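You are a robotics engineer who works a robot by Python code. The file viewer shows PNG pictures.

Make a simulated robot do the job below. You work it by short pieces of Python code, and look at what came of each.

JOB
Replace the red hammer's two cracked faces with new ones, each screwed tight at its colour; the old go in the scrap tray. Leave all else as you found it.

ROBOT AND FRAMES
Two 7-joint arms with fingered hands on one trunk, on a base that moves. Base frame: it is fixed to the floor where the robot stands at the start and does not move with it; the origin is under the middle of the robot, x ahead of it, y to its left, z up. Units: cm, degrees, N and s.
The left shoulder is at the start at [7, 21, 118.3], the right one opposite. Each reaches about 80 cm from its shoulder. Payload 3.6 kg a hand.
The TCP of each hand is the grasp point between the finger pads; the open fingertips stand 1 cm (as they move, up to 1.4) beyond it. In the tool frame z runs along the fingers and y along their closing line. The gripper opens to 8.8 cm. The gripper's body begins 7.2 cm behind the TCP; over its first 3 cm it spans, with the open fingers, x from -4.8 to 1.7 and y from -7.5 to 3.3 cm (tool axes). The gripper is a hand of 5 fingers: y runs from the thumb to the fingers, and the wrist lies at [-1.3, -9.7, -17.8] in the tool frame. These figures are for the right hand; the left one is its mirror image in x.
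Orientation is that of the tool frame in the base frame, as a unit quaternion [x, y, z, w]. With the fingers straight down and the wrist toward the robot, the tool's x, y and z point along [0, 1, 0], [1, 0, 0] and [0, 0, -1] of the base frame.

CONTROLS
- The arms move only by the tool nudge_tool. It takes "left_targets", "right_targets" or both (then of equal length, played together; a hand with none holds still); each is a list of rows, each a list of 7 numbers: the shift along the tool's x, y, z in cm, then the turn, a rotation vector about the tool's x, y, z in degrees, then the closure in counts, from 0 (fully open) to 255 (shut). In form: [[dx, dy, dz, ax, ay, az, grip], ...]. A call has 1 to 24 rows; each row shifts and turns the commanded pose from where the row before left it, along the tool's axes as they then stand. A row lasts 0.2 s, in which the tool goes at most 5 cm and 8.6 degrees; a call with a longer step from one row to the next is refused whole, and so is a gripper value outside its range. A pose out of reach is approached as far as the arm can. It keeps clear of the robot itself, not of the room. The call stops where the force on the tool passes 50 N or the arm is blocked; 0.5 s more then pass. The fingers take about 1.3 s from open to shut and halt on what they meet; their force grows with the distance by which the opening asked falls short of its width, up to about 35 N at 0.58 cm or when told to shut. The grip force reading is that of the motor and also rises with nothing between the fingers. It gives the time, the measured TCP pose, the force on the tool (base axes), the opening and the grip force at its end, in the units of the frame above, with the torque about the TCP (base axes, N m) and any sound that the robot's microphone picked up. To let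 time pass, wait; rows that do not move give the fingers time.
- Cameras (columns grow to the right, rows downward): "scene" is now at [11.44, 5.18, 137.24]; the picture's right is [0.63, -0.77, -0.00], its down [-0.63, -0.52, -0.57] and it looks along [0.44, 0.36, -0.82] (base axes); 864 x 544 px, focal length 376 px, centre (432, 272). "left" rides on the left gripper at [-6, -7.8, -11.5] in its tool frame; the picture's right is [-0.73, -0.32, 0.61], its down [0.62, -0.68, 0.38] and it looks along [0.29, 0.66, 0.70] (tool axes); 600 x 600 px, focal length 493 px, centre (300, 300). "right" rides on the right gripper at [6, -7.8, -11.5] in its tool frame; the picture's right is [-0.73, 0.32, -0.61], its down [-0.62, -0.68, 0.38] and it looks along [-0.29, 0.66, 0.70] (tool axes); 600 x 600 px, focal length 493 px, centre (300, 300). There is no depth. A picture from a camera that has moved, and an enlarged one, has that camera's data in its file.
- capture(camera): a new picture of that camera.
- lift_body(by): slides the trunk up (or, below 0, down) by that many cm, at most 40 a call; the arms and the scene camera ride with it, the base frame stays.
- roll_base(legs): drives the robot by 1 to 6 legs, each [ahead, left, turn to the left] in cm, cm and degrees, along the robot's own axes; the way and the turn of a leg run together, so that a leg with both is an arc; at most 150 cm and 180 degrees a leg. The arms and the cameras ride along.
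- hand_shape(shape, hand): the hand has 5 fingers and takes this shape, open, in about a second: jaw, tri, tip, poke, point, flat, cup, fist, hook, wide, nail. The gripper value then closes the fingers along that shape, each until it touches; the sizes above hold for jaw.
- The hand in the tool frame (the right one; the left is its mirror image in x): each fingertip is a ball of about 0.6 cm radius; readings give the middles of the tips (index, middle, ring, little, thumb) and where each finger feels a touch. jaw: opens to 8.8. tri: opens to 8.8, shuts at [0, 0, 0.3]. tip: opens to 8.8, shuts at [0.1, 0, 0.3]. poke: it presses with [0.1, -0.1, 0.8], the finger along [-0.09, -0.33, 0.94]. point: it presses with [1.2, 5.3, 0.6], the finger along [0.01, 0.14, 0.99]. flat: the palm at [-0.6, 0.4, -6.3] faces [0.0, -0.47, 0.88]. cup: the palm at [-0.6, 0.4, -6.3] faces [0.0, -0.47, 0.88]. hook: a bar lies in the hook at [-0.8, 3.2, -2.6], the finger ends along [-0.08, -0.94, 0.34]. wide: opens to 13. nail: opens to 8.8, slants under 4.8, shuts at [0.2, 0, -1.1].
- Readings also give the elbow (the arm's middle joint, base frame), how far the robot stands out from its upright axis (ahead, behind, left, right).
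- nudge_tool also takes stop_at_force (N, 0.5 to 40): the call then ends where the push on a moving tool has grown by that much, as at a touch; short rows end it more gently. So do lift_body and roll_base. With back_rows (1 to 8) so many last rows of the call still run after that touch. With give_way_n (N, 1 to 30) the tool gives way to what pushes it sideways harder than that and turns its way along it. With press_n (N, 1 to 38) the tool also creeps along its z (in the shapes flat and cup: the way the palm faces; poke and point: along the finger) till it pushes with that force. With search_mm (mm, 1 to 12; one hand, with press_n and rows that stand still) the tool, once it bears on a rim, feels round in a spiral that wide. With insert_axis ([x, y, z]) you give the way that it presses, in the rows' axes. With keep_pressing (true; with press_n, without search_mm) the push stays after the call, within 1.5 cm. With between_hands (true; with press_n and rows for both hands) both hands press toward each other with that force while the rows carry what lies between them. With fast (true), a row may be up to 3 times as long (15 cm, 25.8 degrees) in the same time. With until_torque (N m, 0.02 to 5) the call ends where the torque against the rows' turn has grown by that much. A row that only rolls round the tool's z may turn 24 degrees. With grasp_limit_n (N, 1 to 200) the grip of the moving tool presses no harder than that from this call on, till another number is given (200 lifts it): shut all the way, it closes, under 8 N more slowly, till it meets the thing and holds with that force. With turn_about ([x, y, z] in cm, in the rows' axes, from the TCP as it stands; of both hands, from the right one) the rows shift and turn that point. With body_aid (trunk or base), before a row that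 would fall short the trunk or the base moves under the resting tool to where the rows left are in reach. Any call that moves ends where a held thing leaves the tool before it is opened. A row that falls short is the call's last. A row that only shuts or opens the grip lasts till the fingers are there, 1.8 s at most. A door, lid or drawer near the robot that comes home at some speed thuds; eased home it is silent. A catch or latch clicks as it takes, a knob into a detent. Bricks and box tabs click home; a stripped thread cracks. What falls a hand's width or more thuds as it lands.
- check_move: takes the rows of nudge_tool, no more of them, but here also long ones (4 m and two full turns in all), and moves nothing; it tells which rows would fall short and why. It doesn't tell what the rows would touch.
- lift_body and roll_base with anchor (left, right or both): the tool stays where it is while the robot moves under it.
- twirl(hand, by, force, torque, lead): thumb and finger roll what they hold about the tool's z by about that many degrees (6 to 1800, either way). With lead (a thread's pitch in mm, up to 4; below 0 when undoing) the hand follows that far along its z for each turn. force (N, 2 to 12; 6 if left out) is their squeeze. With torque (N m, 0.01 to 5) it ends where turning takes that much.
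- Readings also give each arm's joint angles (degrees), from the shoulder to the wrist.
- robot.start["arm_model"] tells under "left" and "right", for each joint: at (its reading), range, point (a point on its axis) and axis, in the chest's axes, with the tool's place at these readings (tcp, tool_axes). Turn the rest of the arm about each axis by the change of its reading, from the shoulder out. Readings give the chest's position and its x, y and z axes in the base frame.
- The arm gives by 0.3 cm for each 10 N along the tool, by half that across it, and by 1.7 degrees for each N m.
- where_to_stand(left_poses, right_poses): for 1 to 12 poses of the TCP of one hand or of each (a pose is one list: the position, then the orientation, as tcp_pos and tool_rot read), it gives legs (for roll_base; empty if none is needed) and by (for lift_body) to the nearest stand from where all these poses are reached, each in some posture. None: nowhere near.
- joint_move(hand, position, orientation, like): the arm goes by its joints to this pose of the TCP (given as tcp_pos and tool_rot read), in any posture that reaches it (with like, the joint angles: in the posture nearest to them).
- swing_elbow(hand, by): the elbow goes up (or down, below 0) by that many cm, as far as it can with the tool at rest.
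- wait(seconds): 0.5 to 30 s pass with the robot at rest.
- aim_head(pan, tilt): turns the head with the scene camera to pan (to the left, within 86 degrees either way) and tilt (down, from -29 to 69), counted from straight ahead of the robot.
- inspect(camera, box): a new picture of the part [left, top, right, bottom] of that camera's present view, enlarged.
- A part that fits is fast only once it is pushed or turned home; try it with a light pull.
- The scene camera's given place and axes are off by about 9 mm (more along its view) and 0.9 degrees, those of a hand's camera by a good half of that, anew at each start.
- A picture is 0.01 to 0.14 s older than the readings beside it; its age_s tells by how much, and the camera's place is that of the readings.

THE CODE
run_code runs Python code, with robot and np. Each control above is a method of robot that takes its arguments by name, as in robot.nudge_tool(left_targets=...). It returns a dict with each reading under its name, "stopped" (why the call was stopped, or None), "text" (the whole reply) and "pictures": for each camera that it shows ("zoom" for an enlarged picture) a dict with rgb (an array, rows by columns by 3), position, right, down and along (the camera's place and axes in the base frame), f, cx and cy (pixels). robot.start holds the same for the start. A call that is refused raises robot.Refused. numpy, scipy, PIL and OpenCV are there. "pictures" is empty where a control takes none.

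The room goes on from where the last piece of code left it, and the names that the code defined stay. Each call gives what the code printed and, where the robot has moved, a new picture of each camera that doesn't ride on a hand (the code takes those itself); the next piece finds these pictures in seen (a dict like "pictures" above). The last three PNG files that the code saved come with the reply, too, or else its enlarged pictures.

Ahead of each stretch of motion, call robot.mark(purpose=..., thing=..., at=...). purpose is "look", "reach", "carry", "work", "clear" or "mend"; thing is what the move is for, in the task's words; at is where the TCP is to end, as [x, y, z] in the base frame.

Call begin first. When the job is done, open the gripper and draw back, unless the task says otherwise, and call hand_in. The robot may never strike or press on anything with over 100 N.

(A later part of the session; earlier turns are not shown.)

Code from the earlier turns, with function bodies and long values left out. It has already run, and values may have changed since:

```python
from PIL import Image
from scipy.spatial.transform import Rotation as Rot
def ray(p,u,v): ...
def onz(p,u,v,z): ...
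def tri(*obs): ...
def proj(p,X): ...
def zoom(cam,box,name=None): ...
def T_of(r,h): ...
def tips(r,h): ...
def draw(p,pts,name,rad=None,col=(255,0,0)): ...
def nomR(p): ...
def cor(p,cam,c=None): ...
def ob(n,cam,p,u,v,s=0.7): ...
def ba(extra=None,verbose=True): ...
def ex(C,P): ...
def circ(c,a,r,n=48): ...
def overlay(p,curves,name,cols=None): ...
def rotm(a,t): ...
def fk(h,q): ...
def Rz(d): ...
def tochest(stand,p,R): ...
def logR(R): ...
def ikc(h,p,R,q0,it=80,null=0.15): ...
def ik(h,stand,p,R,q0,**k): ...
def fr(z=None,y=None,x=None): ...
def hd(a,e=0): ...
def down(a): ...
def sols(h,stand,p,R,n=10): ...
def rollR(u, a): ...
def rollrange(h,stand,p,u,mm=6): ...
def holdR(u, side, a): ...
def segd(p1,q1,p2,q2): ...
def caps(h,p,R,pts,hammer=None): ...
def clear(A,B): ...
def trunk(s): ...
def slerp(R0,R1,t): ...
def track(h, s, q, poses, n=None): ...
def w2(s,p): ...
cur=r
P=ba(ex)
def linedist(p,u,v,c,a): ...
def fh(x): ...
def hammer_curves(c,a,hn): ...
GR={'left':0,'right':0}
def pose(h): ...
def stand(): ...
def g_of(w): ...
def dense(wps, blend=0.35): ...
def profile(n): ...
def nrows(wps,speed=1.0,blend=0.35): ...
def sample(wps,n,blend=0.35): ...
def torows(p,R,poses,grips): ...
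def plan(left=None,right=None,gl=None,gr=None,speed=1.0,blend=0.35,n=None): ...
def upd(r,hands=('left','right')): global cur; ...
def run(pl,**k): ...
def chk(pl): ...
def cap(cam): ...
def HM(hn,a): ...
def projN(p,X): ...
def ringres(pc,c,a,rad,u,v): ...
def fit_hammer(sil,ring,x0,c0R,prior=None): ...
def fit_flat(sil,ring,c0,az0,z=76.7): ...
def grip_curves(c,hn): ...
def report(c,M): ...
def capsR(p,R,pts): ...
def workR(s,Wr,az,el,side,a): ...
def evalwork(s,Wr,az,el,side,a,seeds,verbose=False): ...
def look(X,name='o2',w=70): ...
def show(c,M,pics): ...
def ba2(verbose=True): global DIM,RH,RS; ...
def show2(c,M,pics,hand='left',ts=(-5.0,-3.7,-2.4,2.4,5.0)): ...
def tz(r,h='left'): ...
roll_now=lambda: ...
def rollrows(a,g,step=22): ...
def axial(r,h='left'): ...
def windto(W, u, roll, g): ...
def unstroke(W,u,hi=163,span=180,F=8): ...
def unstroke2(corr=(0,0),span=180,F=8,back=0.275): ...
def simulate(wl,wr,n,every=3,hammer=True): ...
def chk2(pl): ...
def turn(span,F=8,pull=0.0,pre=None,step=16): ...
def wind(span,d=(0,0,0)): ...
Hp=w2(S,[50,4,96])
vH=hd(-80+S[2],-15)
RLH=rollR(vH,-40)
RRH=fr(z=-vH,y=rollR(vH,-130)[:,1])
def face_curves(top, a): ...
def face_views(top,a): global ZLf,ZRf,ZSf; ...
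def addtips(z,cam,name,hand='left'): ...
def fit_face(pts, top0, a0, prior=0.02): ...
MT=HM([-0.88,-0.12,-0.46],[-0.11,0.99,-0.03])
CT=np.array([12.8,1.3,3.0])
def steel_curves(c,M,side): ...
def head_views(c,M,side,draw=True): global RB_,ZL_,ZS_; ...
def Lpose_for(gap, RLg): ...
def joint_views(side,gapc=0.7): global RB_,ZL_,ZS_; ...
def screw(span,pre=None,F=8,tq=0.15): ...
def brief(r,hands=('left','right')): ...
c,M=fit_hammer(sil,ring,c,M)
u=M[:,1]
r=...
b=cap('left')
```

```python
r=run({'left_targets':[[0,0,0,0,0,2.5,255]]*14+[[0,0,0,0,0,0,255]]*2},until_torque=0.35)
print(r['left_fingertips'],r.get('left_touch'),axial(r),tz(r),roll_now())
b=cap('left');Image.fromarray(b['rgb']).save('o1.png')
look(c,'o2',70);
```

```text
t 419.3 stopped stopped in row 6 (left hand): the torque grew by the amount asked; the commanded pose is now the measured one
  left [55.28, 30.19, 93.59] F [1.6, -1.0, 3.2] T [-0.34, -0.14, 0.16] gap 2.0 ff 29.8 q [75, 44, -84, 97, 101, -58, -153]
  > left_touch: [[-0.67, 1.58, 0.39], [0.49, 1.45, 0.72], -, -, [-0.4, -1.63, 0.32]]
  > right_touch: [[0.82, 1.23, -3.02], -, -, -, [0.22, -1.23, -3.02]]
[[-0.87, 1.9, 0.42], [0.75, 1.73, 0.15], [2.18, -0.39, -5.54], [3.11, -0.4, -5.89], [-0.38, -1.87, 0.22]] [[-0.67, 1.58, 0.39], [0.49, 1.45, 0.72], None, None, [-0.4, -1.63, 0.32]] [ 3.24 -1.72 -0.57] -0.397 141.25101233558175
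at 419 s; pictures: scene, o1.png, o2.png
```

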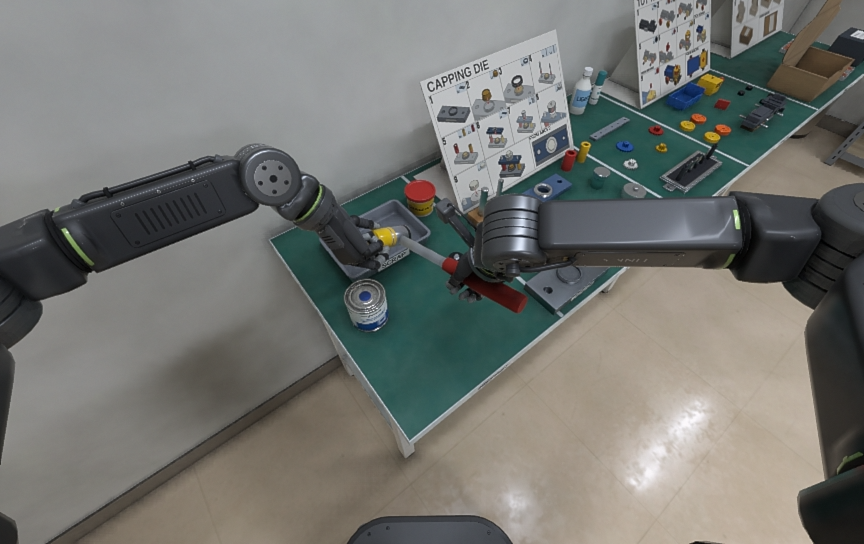

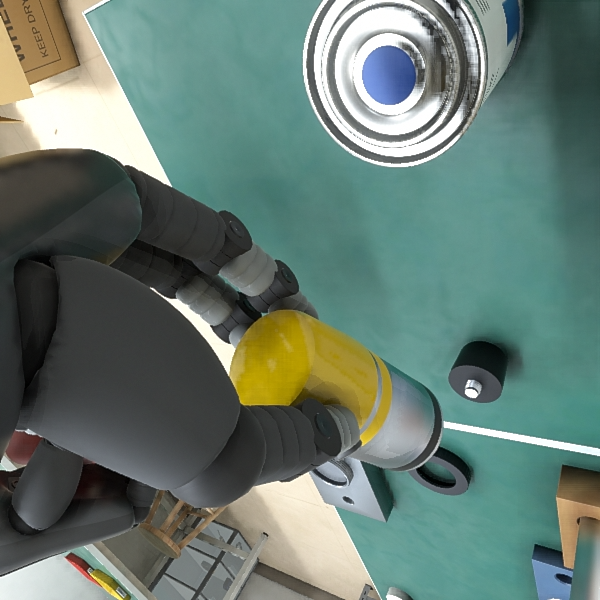

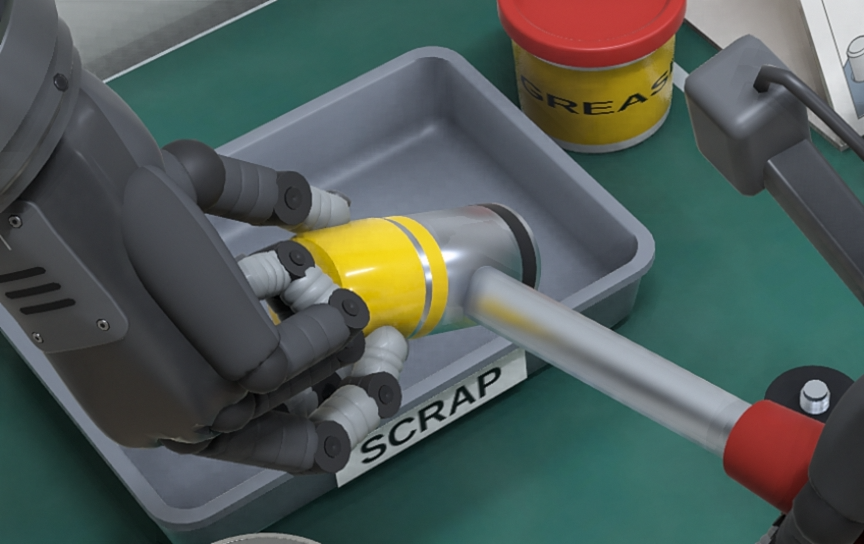

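```python
r=run({'left_targets':[[0,0,0,0,0,1.5,255]]*8+[[0,0,0,0,0,0,255]]*2},until_torque=0.1)
print(r['left_fingertips'],r.get('left_touch'),axial(r),tz(r),roll_now())
b=cap('left');Image.fromarray(b['rgb']).save('o1.png')
look(c,'o2',70);
```

```text
t 420.3 stopped stopped in row 3 (left hand): the torque grew by the amount asked; the commanded pose is now the measured one
  left [55.16, 30.02, 93.53] F [-0.1, -0.1, 1.9] T [-0.41, -0.16, 0.18] gap 2.03 ff 30.3 q [75, 44, -83, 98, 101, -58, -153]
  > left_touch: [[-0.68, 1.48, 0.45], [0.61, 1.48, 0.66], -, -, [-0.18, -1.62, 0.28]]
  > right_touch: [[0.73, 1.29, -2.92], -, -, -, [0.22, -1.22, -3.0]]
[[-0.87, 1.9, 0.42], [0.82, 1.81, 0.35], [2.18, -0.39, -5.54], [3.11, -0.4, -5.89], [-0.37, -1.89, 0.19]] [[-0.68, 1.48, 0.45], [0.61, 1.48, 0.66], None, None, [-0.18, -1.62, 0.28]] [ 1.04 -1.18 -1.07] -0.47 141.12298088450243
at 420 s; pictures: scene, o1.png, o2.png
```

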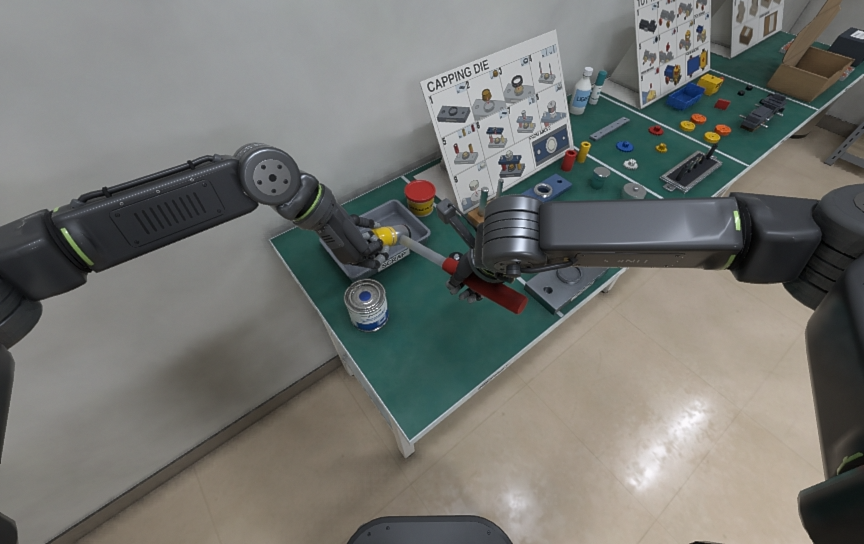

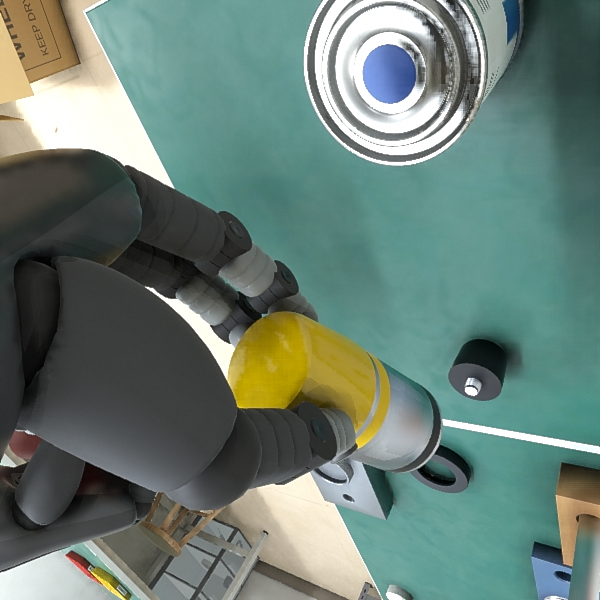

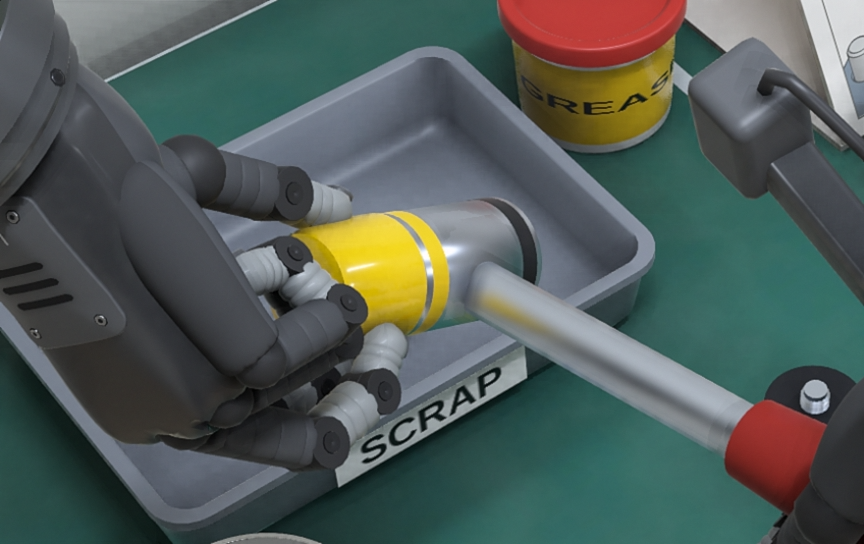

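```python
print(Hp,vH,Rot.from_matrix(RLH).as_quat().round(3),Rot.from_matrix(RRH).as_quat().round(3))
pl_,Rl=pose('left');print(pl_,Rl.round(2));print(RLH.round(2))
print(np.degrees(np.linalg.norm(logR(Rl.T@RLH))), np.degrees(logR(Rl.T@RLH)))
print(CT,MT.round(2))
pr,Rr=pose('right');print('pred head',pr+Rr@CT,(Rr@MT).round(2))
wl=[(pl_-5*u,Rl),(Hp-11*vH,RLH)]
simulate(wl,None,12,2)
pl=plan(left=wl,gl=g_of(5.0));chk(pl)
```

```text
[56.44 25.01 96.  ] [ 0.93 -0.27 -0.26] [0.43 0.67 0.18 0.58] [-0.29 -0.54  0.16  0.78]
[55.16 30.02 93.53] [[ 0.54 -0.18  0.82]
 [-0.64 -0.72  0.26]
 [ 0.54 -0.67 -0.5 ]]
[[ 0.05  0.37  0.93]
 [ 0.78  0.56 -0.27]
 [-0.62  0.74 -0.26]]
167.94996916839366 [ -48.81  -12.48 -160.22]
[12.8  1.3  3. ] [[-0.88 -0.12  0.46]
 [-0.12  0.99  0.02]
 [-0.46 -0.03 -0.89]]
pred head [58.05 30.75 92.26] [[ 0.4   0.84  0.37]
 [-0.91  0.32  0.27]
 [ 0.1  -0.45  0.89]]
0 L [52. 29. 95.] 20 0.0 camL [ 41.  36. 103.] | R [58. 31. 92.] 17 0.0 g [-0.4  0.4  0.8] clear -2.6 ('fing', 'head')
2 L [50. 29. 97.] 11 0.0 camL [ 38.  36. 101.] | R [58. 31. 92.] 18 0.0 g [-0.4  0.4  0.8] clear -0.3 ('fing', 'head')
4 L [49. 28. 97.] 5 0.0 camL [35. 34. 98.] | R [58. 31. 92.] 18 0.0 g [-0.4  0.4  0.8] clear 0.9 ('fing', 'head')
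6 L [48. 28. 98.] 6 0.0 camL [33. 30. 96.] | R [58. 31. 92.] 18 0.0 g [-0.4  0.4  0.8] clear 2.1 ('fing', 'head')
8 L [47. 28. 98.] 13 0.0 camL [32. 26. 97.] | R [58. 31. 92.] 18 0.0 g [-0.4  0.4  0.8] clear 3.2 ('fing', 'head')
10 L [46. 28. 99.] 24 0.0 camL [32. 22. 99.] | R [58. 31. 92.] 18 0.0 g [-0.4  0.4  0.8] clear 4.2 ('fing', 'head')
11 L [46. 28. 99.] 26 0.0 camL [ 32.  22. 100.] | R [58. 31. 92.] 18 0.0 g [-0.4  0.4  0.8] clear 4.4 ('fing', 'head')
24 rows: every row is in reach
left fingertips at the last pose, as now bent (base frame): [[47.3, 28.2, 100.6], [47.3, 29.5, 99.7], [41.1, 31.0, 98.8], [40.8, 31.8, 98.3], [45.7, 26.7, 97.6]]
at 420 s; pictures: scene
```

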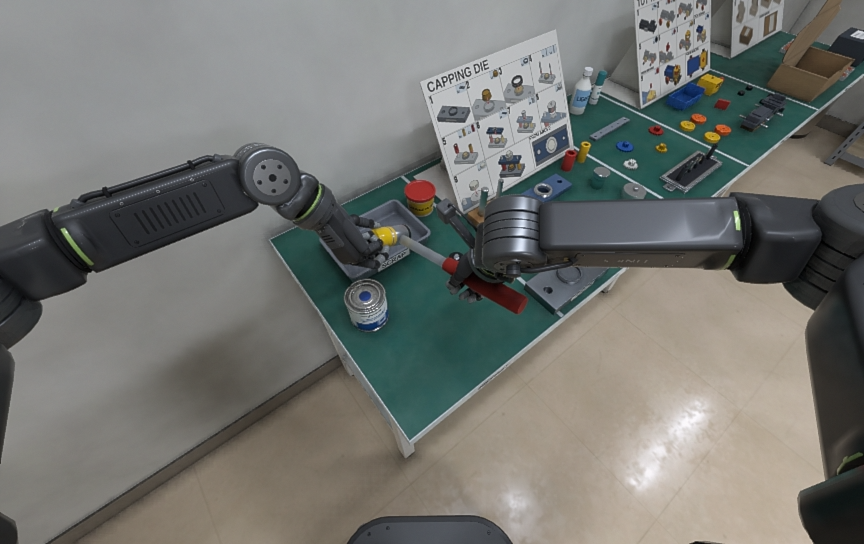

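```python
robot.mark(purpose='clear',thing='new yellow face',at=(Hp-11*vH).round(1).tolist())
r=run({'left_targets':[[0,0,0,0,0,0,g_of(5.2)]]},grasp_limit_n=8)
pl_,Rl=pose('left')
wl=[(pl_-5*u,Rl),(Hp-11*vH,RLH)]
r=run(plan(left=wl,gl=g_of(5.2)))
r=upd(robot.hand_shape(shape='tip',hand='left'),['left']);GR['left']=0
head_views(c,M,-1)
```

```text
t 422.1 stopped None
  left [55.22, 30.04, 93.72] F [0.12, 0.07, 0.13] T [0.02, 0.01, -0.01] gap 5.29 ff 0.1 q [75, 44, -84, 98, 100, -58, -153]
  > right_touch: [[0.79, 1.21, -2.53], -, -, -, [0.2, -1.17, -2.87]]
t 427.4 stopped None
  left [46.18, 27.88, 98.58] F [0.7, 0.1, 0.4] T [0.01, -0.02, 0.02] gap 5.3 ff 0.0 q [7, 47, -22, 105, 160, -33, -70]
  > right_touch: [[0.79, 1.24, -2.49], -, -, -, [0.22, -1.06, -2.91]]
t 428.3 stopped None
  left [46.19, 27.86, 98.59] F [1.3, 0.4, -0.9] T [-0.01, 0.01, -0.06] gap 8.28 ff 0.1 q [7, 47, -22, 105, 160, -33, -70]
  > right_touch: [[0.78, 1.27, -2.45], -, -, -, [0.2, -1.11, -2.92]]
at 428 s; pictures: scene, o1.png, o2.png, o3.png
```

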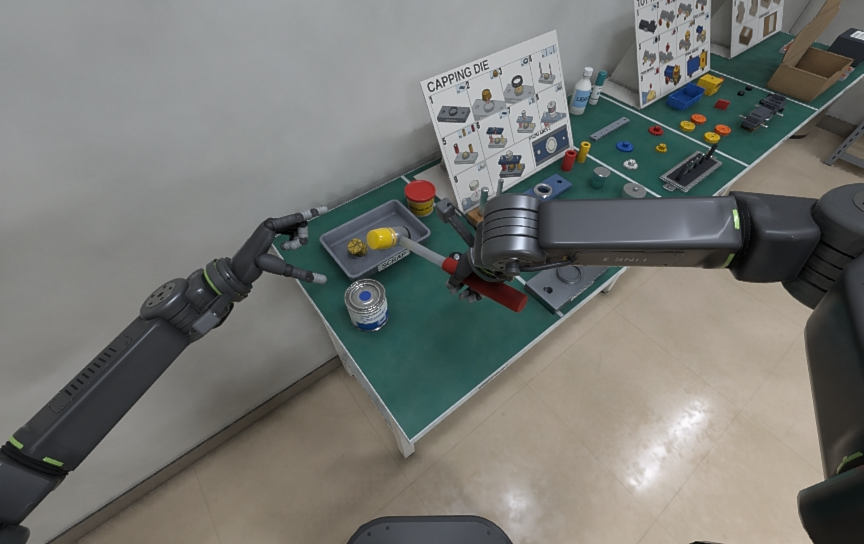

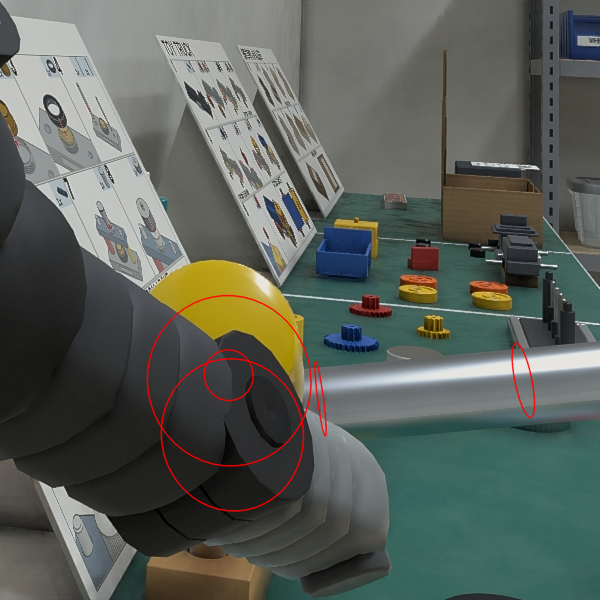

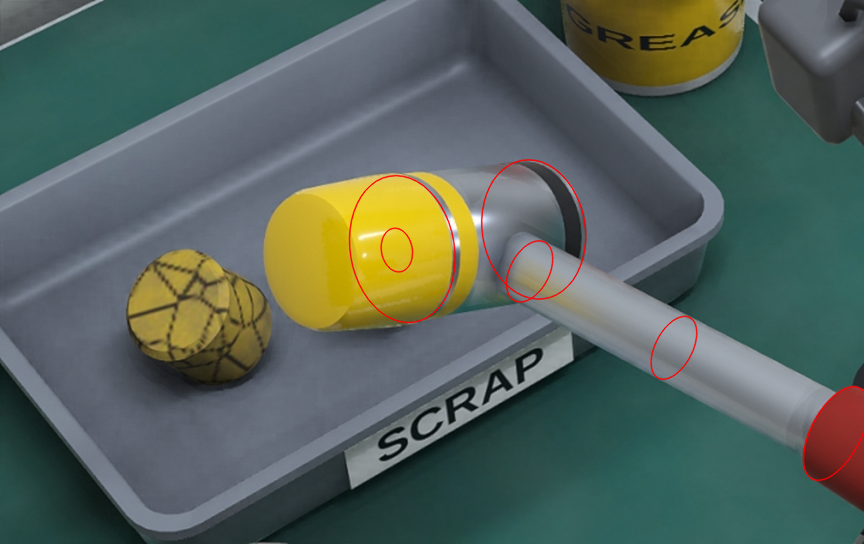

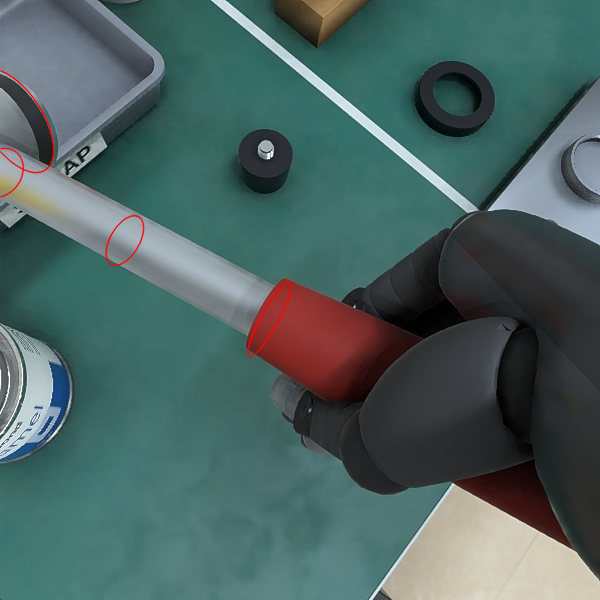

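```python
pr,Rr=pose('right');MT=Rr.T@M;CT=Rr.T@(c-pr);print(CT,MT.round(2))
TP=np.array(cur['right_fingertips'])
for el in (8,10,12,14):
    Md=HM(hd(12,el),hd(102));Rd=Md@MT.T;pd=np.array([54,16.2,76.7])-Rd@CT
    print(el,pd.round(2),'tips z',(pd+TP@Rd.T)[:,2].round(2),'toolz',Rd[:,2].round(2),'open tips z',(pd+np.array([[0.5,3,0.3],[-0.9,3,0.3],[-2.3,3,0],[-3.6,3,-1.3],[0,-3,0.2]])@Rd.T)[:,2].round(2))
Md=HM(hd(12,12),hd(102));Rd=Md@MT.T;pd=np.array([54,16.2,76.7])-Rd@CT
print(np.degrees(logR(Rr.T@Rd)))
simulate(None,[(pd+[0,0,3.2],Rd)],12,2)
```

```text
[12.83  1.94  3.45] [[-0.87 -0.18  0.46]
 [-0.15  0.98  0.1 ]
 [-0.47  0.02 -0.88]]
8 [66.99 19.35 75.45] tips z [75.38 75.37 74.96 75.36 75.54] toolz [-0.34 -0.06 -0.94] open tips z [75.58 75.11 74.91 75.69 75.03]
10 [67.03 19.36 75.92] tips z [75.82 75.87 75.51 75.95 76.  ] toolz [-0.31 -0.05 -0.95] open tips z [76.01 75.58 75.44 76.28 75.51]
12 [67.05 19.37 76.39] tips z [76.27 76.37 76.05 76.55 76.46] toolz [-0.28 -0.04 -0.96] open tips z [76.44 76.06 75.96 76.86 75.99]
14 [67.05 19.37 76.86] tips z [76.71 76.87 76.59 77.14 76.93] toolz [-0.24 -0.03 -0.97] open tips z [76.87 76.53 76.49 77.44 76.48]
[  5.23 -22.42 -85.88]
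0 L [46. 28. 99.] 33 0.0 camL [32. 22. 99.] | R [58. 31. 91.] 18 0.0 g [-0.4  0.4  0.8] clear 4.4 ('fing', 'head')
2 L [46. 28. 99.] 27 0.0 camL [32. 22. 99.] | R [55. 29. 90.] 23 0.0 g [-0.4  0.3  0.8] clear 3.9 ('fing', 'head')
4 L [46. 28. 99.] 27 0.0 camL [32. 22. 99.] | R [54. 27. 88.] 31 0.0 g [-0.4  0.2  0.9] clear 5.9 ('fing', 'head')
6 L [46. 28. 99.] 27 0.0 camL [32. 22. 99.] | R [53. 23. 86.] 37 0.0 g [-0.4  0.1  0.9] clear 9.5 ('fing', 'head')
8 L [46. 28. 99.] 26 0.0 camL [32. 22. 99.] | R [53. 20. 83.] 31 0.0 g [-0.4  0.   0.9] clear 12.3 ('fing', 'head')
10 L [46. 28. 99.] 26 0.0 camL [32. 22. 99.] | R [54. 17. 80.] 1 2.5 g [-0.3 -0.1  1. ] clear 15.2 ('fing', 'head')
11 L [46. 28. 99.] 26 0.0 camL [32. 22. 99.] | R [54. 16. 80.] 1 5.3 g [-0.3 -0.1  1. ] clear 15.9 ('fing', 'head')
at 428 s; pictures: none, as the robot has not moved
```

```python
Md=HM(hd(12,11),hd(102));Rd=Md@MT.T;pd=np.array([54,16.2,76.7])-Rd@CT
Rm=slerp(Rr,Rd,0.65);wr=[(np.array([55.5,19.5,89])-Rm@CT,Rm),(pd+[0,0,3.2],Rd)]
for p_,R_ in sample([pose('right')]+wr,10):
    cc=p_+R_@CT;ax=R_@MT[:,1];print(p_.round(1),cc.round(1),(cc+2.4*ax).round(1),(cc-5.2*ax).round(1),'tail',(cc+25.5*R_@MT[:,0]).round(1))
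pl=plan(right=wr);chk(pl)
pl2=plan(right=wr+[(pd,Rd)]);chk2(pl2)
print(cur['right_joint angles'])
```

```text
[62.7 18.2 90.3] [57.7 30.6 91.6] [59.7 31.4 90.4] [53.5 28.8 94.1] tail [69.1  8.  94.7]
[63.6 17.8 89.8] [56.9 29.3 91.4] [58.7 30.5 90.4] [52.9 26.9 93.7] tail [71.3  8.4 94. ]
[64.7 17.3 89.1] [56.1 27.4 91.1] [57.7 28.9 90.2] [52.5 24.2 93.1] tail [73.8  9.2 93.1]
[65.8 16.8 88.5] [55.5 25.1 90.6] [56.9 26.9 89.9] [52.5 21.2 92.3] tail [76.1 10.1 92.3]
[66.9 16.4 87.7] [55.2 22.7 89.9] [56.3 24.7 89.3] [52.9 18.2 91.2] tail [78.  11.4 91.7]
[67.7 16.4 86.5] [55.  20.4 88.6] [55.7 22.6 88.1] [53.5 15.5 89.5] tail [79.3 13.1 90.7]
[67.9 16.9 84.7] [54.7 18.5 86.4] [55.  20.9 86.1] [54.  13.4 87. ] tail [79.8 15.4 89.1]
[67.5 18.1 82. ] [54.1 17.3 83.2] [54.  19.7 83.1] [54.3 12.1 83.5] tail [79.3 18.4 86.9]
[67.2 19.  80.2] [54.  16.6 81. ] [53.6 18.9 81. ] [54.8 11.4 81.1] tail [78.8 20.4 85.5]
[67.  19.4 79.4] [54.  16.2 79.9] [53.5 18.5 79.9] [55.1 11.1 79.9] tail [78.5 21.4 84.8]
13 rows: every row is in reach
right fingertips at the last pose, as now bent (base frame): [[66.3, 19.4, 79.3], [68.0, 19.1, 79.3], [69.1, 20.2, 79.0], [70.4, 20.6, 79.4], [66.9, 19.3, 79.5]]
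14 rows: every row is in reach
[83.4, 38.4, -99.6, 117.2, -122.5, 69.5, -46.4]
at 428 s; pictures: scene
```

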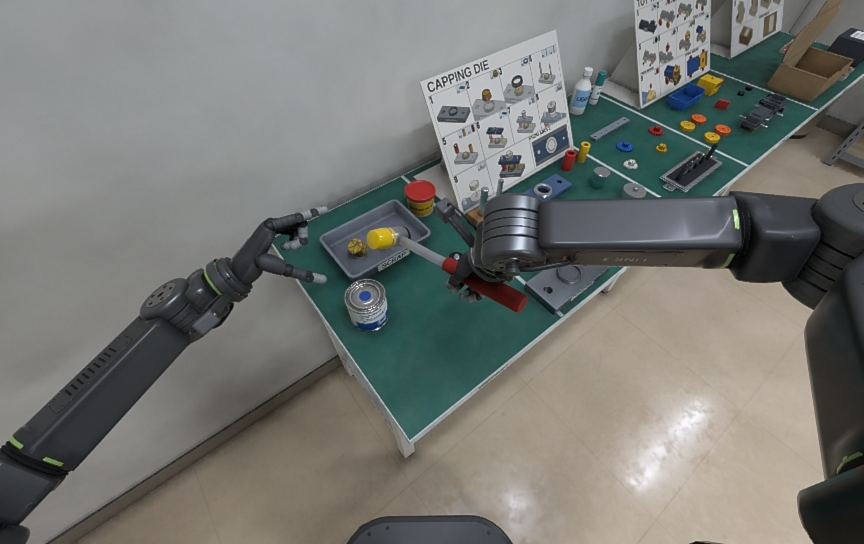

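```python
print(cur['right_finger_force'])
robot.mark(purpose='carry',thing='red hammer',at=pd.round(1).tolist())
r=run(plan(right=wr,speed=0.85),grasp_limit_n=200)
p_,R_=pose('right');c=p_+R_@CT;M=R_@MT;print(c,M.round(2))
head_views(c,M,1)
```

```text
34.8
t 432.2 stopped None
  right [66.95, 19.36, 79.24] F [-0.2, -0.1, -4.8] T [0.05, -0.13, 0.0] gap 0.05 ff 35.0 q [97, 28, -147, 92, -123, -10, -122]
  > right_touch: [[0.76, 1.3, -2.85], -, -, -, [0.18, -1.09, -2.83]]
[53.89 16.29 79.7 ] [[ 0.96 -0.2  -0.19]
 [ 0.2   0.98 -0.04]
 [ 0.2   0.    0.98]]
at 432 s; pictures: scene, o1.png, o2.png, o3.png
```

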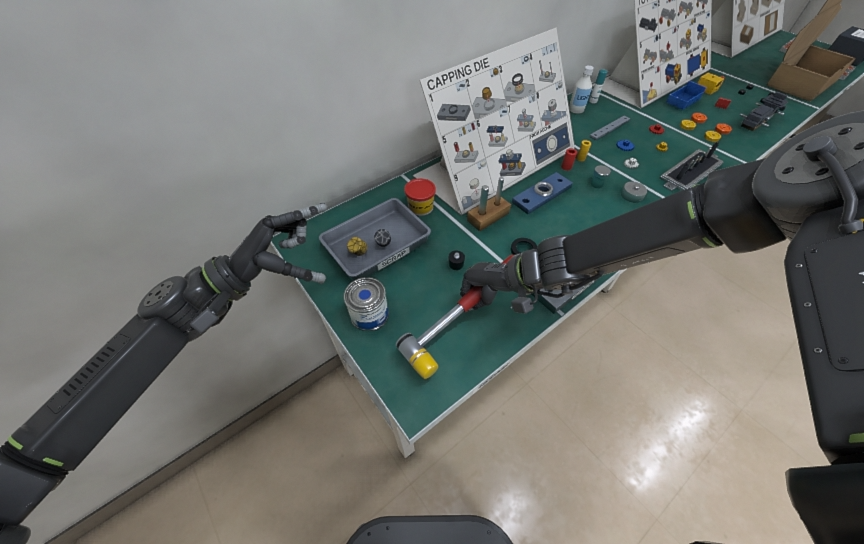

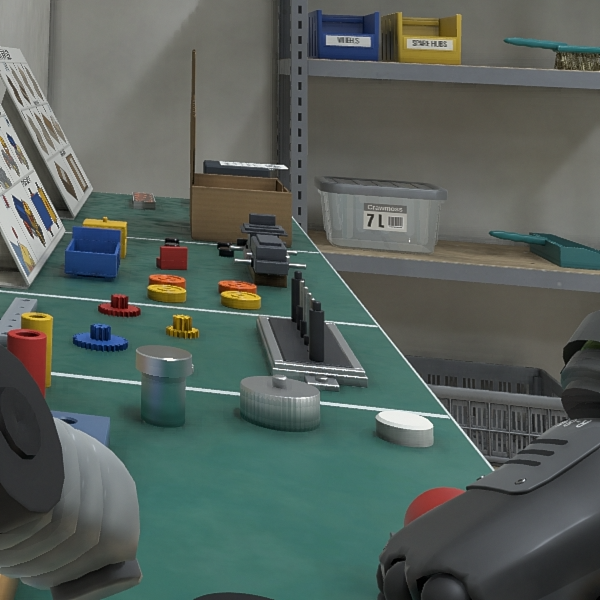

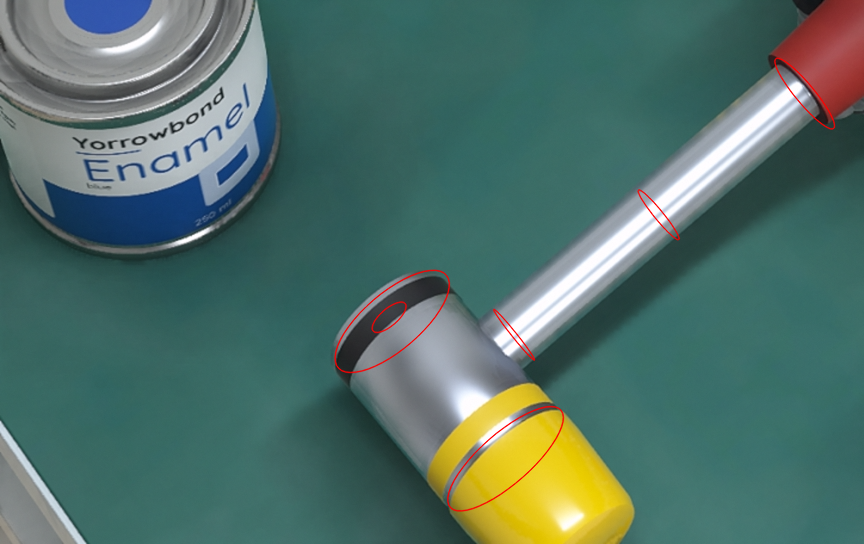

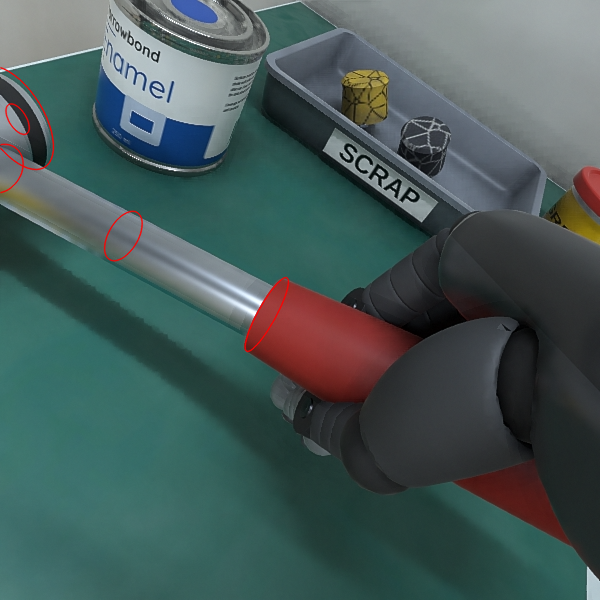

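```python
p_,R_=pose('right');d=R_.T@np.array([0,0,-1.0])
rows=[list(d*s)+[0,0,0,255] for s in (0.7,0.8,0.6,0.4,0.3,0.2,0.15)]
r=run({'right_targets':rows},stop_at_force=3)
p_,R_=pose('right');print(p_+R_@CT,(p_+np.array(r['right_fingertips'])@R_.T)[:,2])
c=p_+R_@CT;M=R_@MT
z=look(c+7*M[:,0],None,100);overlay(cor(z,'scene'),steel_curves(c,M,1),'o2')
```

```text
t 434.5 stopped None
  right [66.99, 19.26, 76.15] F [-0.5, -0.3, -4.9] T [0.05, -0.13, -0.01] gap 0.05 ff 35.1 q [91, 27, -145, 87, -126, -11, -122]
  > right_touch: [[0.79, 1.34, -2.87], -, -, -, [0.17, -1.1, -2.81]]
[53.94 16.14 76.74] [76.05 76.2  75.77 76.24 76.23]
at 434 s; pictures: scene, o2.png
```

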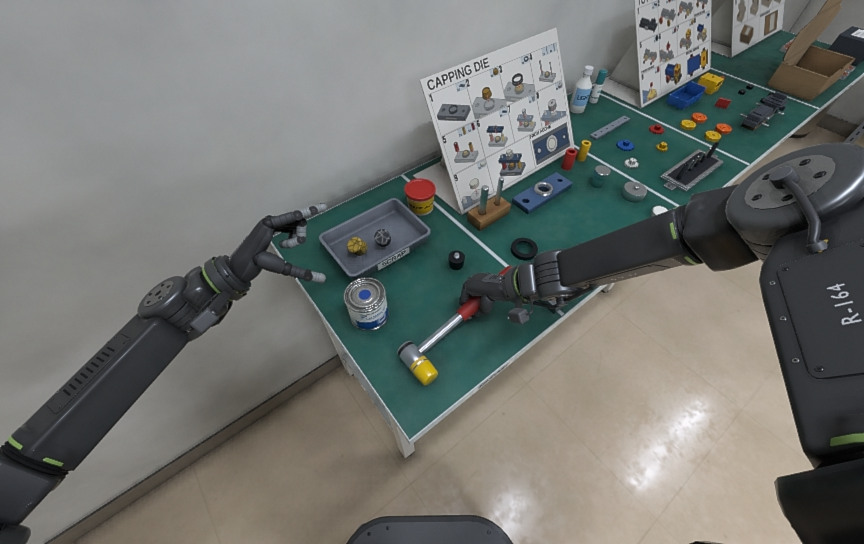

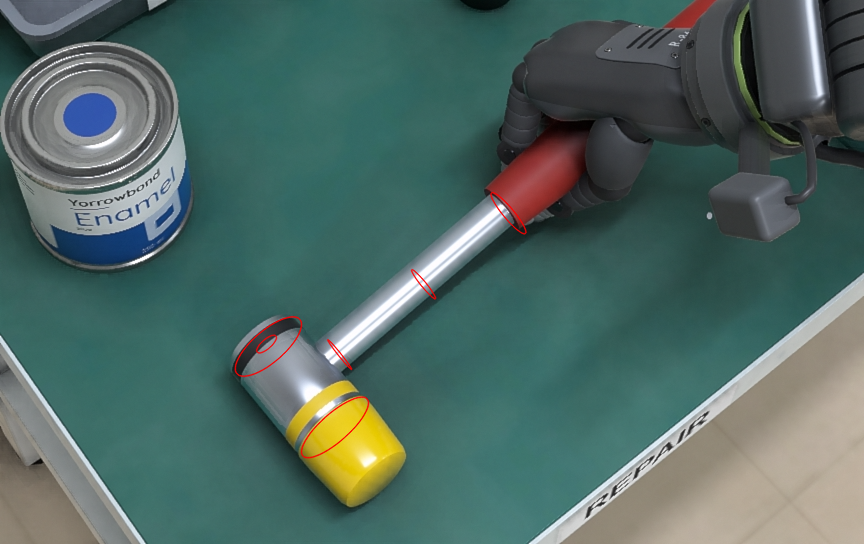

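```python
robot.mark(purpose='clear',thing='red hammer',at=[67.0,19.3,76.1])
p_,R_=pose('right');d=R_.T@np.array([0,0,-1.0])
rows=[list(d*0.08)+[0,0,0,255]]+[[0,0,0,0,0,0,g] for g in (235,215,200,185,170,150,115)]
r=run({'right_targets':rows})
print(r['right_fingertips'])
z=look(c+7*M[:,0],None,100);overlay(cor(z,'scene'),hammer_curves(np.array([54,16.15,76.67]),HM(hd(12),hd(102))),'o2')
b=cap('right');Image.fromarray(b['rgb']).save('o3.png')
```

```text
t 437.4 stopped None
  right [66.93, 19.32, 76.19] F [0.07, 0.4, 1.45] T [-0.1, -0.05, 0.01] gap 5.08 ff 0.1 q [91, 27, -145, 87, -126, -11, -122]
  > right_touch: [-, -, -, -, [-0.35, -3.58, 0.9]]
[[0.52, 3.01, 0.33], [-1.02, 2.98, 0.33], [-2.19, 3.13, 0.08], [-3.58, 3.22, -0.97], [0.14, -3.32, 0.28]]
Traceback (most recent call last):
  File "code126", line 6, in <module>
    z=look(c+7*M[:,0],None,100);overlay(cor(z,'scene'),hammer_curves(np.array([54,16.15,76.67]),HM(hd(12),hd(102))),'o2')
                                                       ~~~~~~~~~~~~~^^^^^^^^^^^^^^^^^^^^^^^^^^^^^^^^^^^^^^^^^^^^^^^
TypeError: hammer_curves() missing 1 required positional argument: 'hn'
at 437 s; pictures: scene, 496_zoom.png
```

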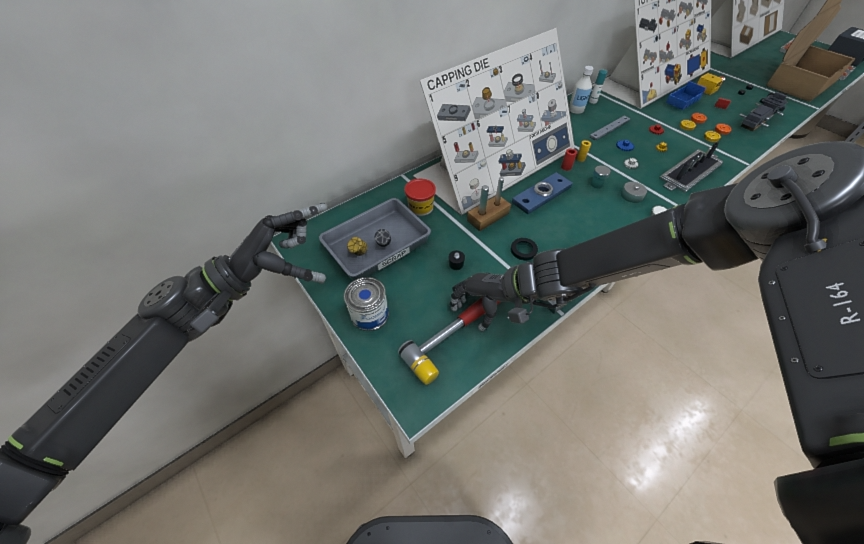

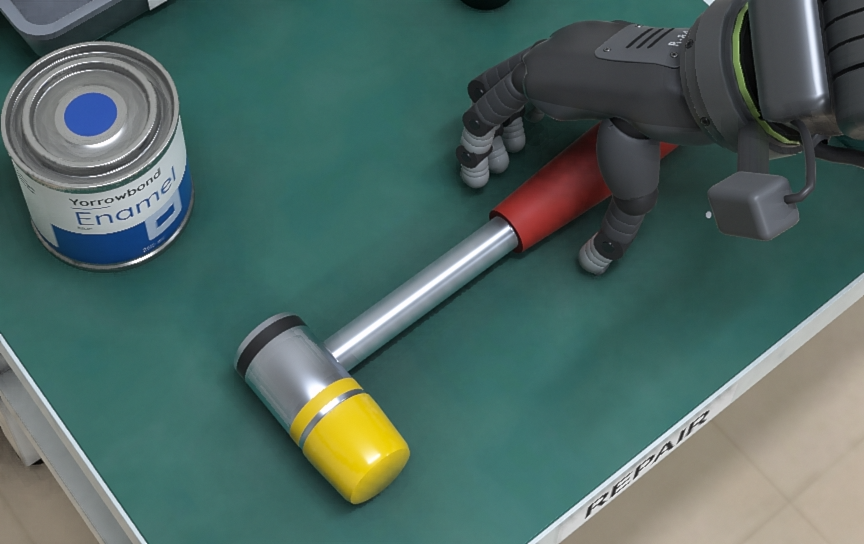

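```python
bt=np.array(P['btop']);print(bt)
p_,R_=pose('right');RP=down(100)
wr=[(p_+[0,0,7.5],slerp(R_,RP,0.2)),(bt+[0,-2.5,7.2],slerp(R_,RP,0.9)),(bt+[0,0,6.5],RP)]
pl=plan(right=wr,gr=g_of(5.0));chk(pl)
robot.mark(purpose='reach',thing='new black face',at=(bt+[0,0,-0.62]).round(1).tolist())
r=run(pl)
r=upd(robot.hand_shape(shape='tip',hand='right'),['right']);GR['right']=0
face_views(bt-[0,0,2.8],np.array([0,0,1.0]))
```

```text
[71.26 31.97 77.77]
7 rows: every row is in reach
right fingertips at the last pose, as now bent (base frame): [[70.3, 34.8, 83.9], [71.7, 35.1, 84.0], [73.0, 35.4, 84.3], [74.3, 35.7, 85.3], [71.8, 28.7, 84.0]]
t 439.8 stopped None
  right [71.25, 32.05, 84.28] F [-0.3, 0.2, -0.6] T [-0.03, 0.04, 0.02] gap 5.12 ff 0.1 q [93, 20, -127, 72, -91, 21, -156]
t 440.6 stopped None
  right [71.3, 32.07, 84.24] F [0.5, 0.2, 0.2] T [0.02, -0.01, 0.02] gap 8.21 ff 0.0 q [93, 20, -127, 72, -92, 21, -156]
at 441 s; pictures: scene, o1.png, o2.png, o3.png
```

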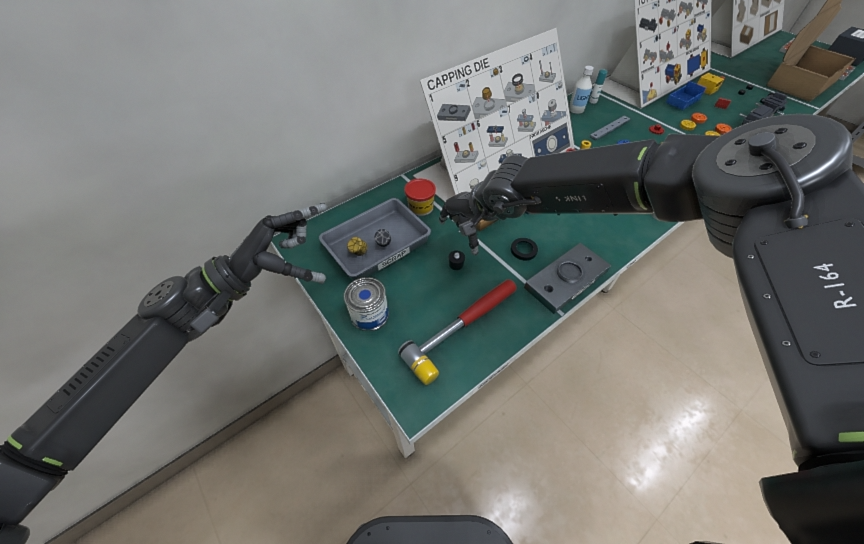

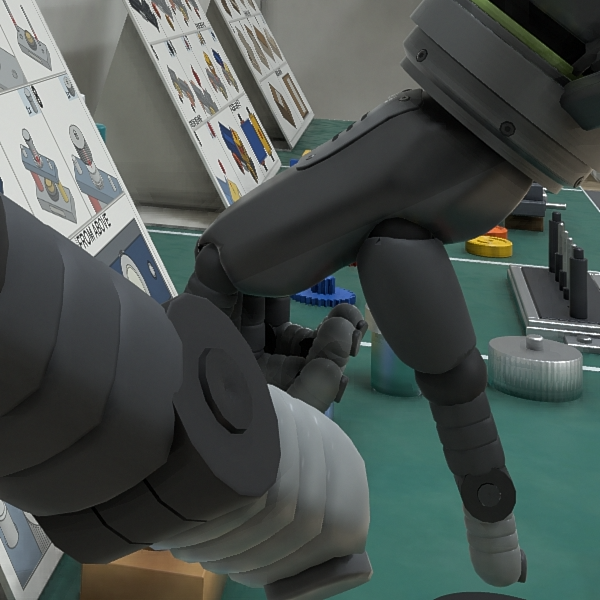

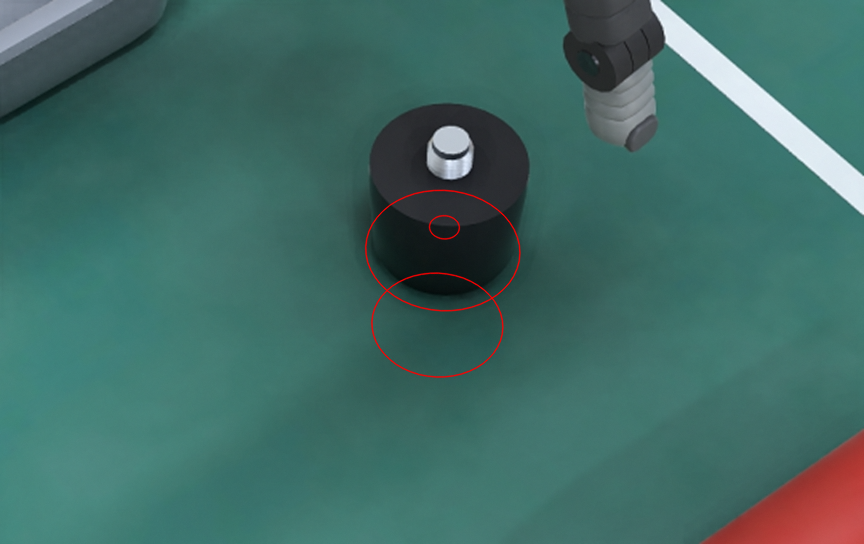

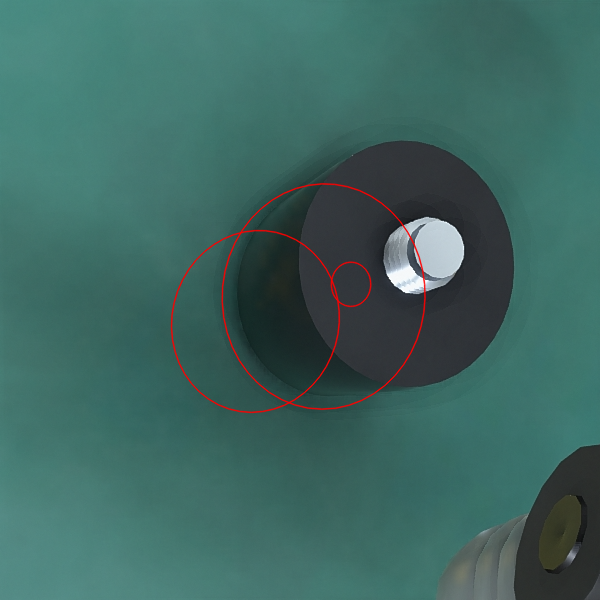

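```python
face_views(bt,np.array([0,0,1.0]))
```

```text
at 441 s; pictures: o1.png, o2.png, o3.png
```

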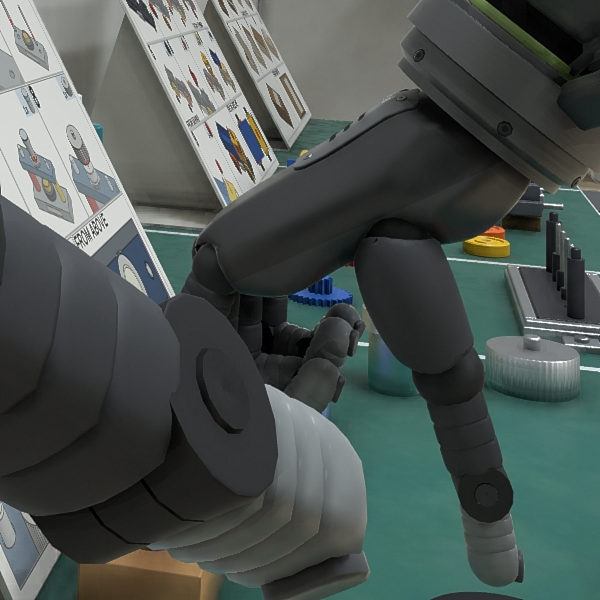

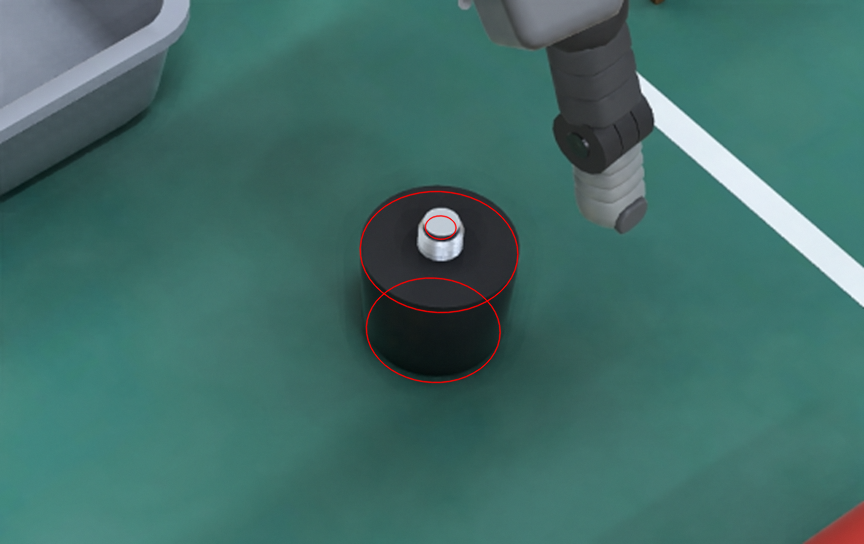

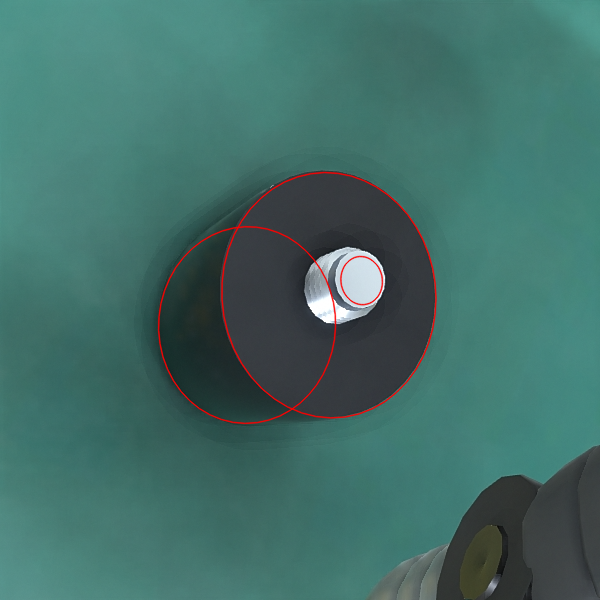

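```python
r=run(plan(right=[(bt+[0.0,0.03,-0.62],RP)],gr=g_of(5.0),speed=0.45),grasp_limit_n=8)
r=run({'right_targets':[[0,0,0,0,0,0,255]]*2},grasp_limit_n=8)
print(r['right_fingertips'])
face_views(bt,np.array([0,0,1.0]))
```

```text
t 442.4 stopped None
  right [71.39, 31.96, 77.09] F [-0.1, 0.0, -0.3] T [0.0, -0.01, 0.02] gap 4.97 ff 0.1 q [81, 17, -124, 61, -93, 17, -160]
t 444.4 stopped None
  right [71.44, 31.92, 77.09] F [-0.03, -0.06, -0.09] T [0.0, 0.01, 0.02] gap 2.87 ff 7.9 q [81, 17, -124, 61, -94, 17, -160]
  > right_touch: [[0.0, 1.57, 0.32], -, -, -, [0.04, -1.67, 0.18]]
[[-0.02, 1.91, 0.19], [-0.75, -0.27, -4.53], [-2.12, -0.61, -5.15], [-3.02, -0.77, -5.66], [-0.07, -2.2, 0.33]]
at 444 s; pictures: scene, o1.png, o2.png, o3.png
```

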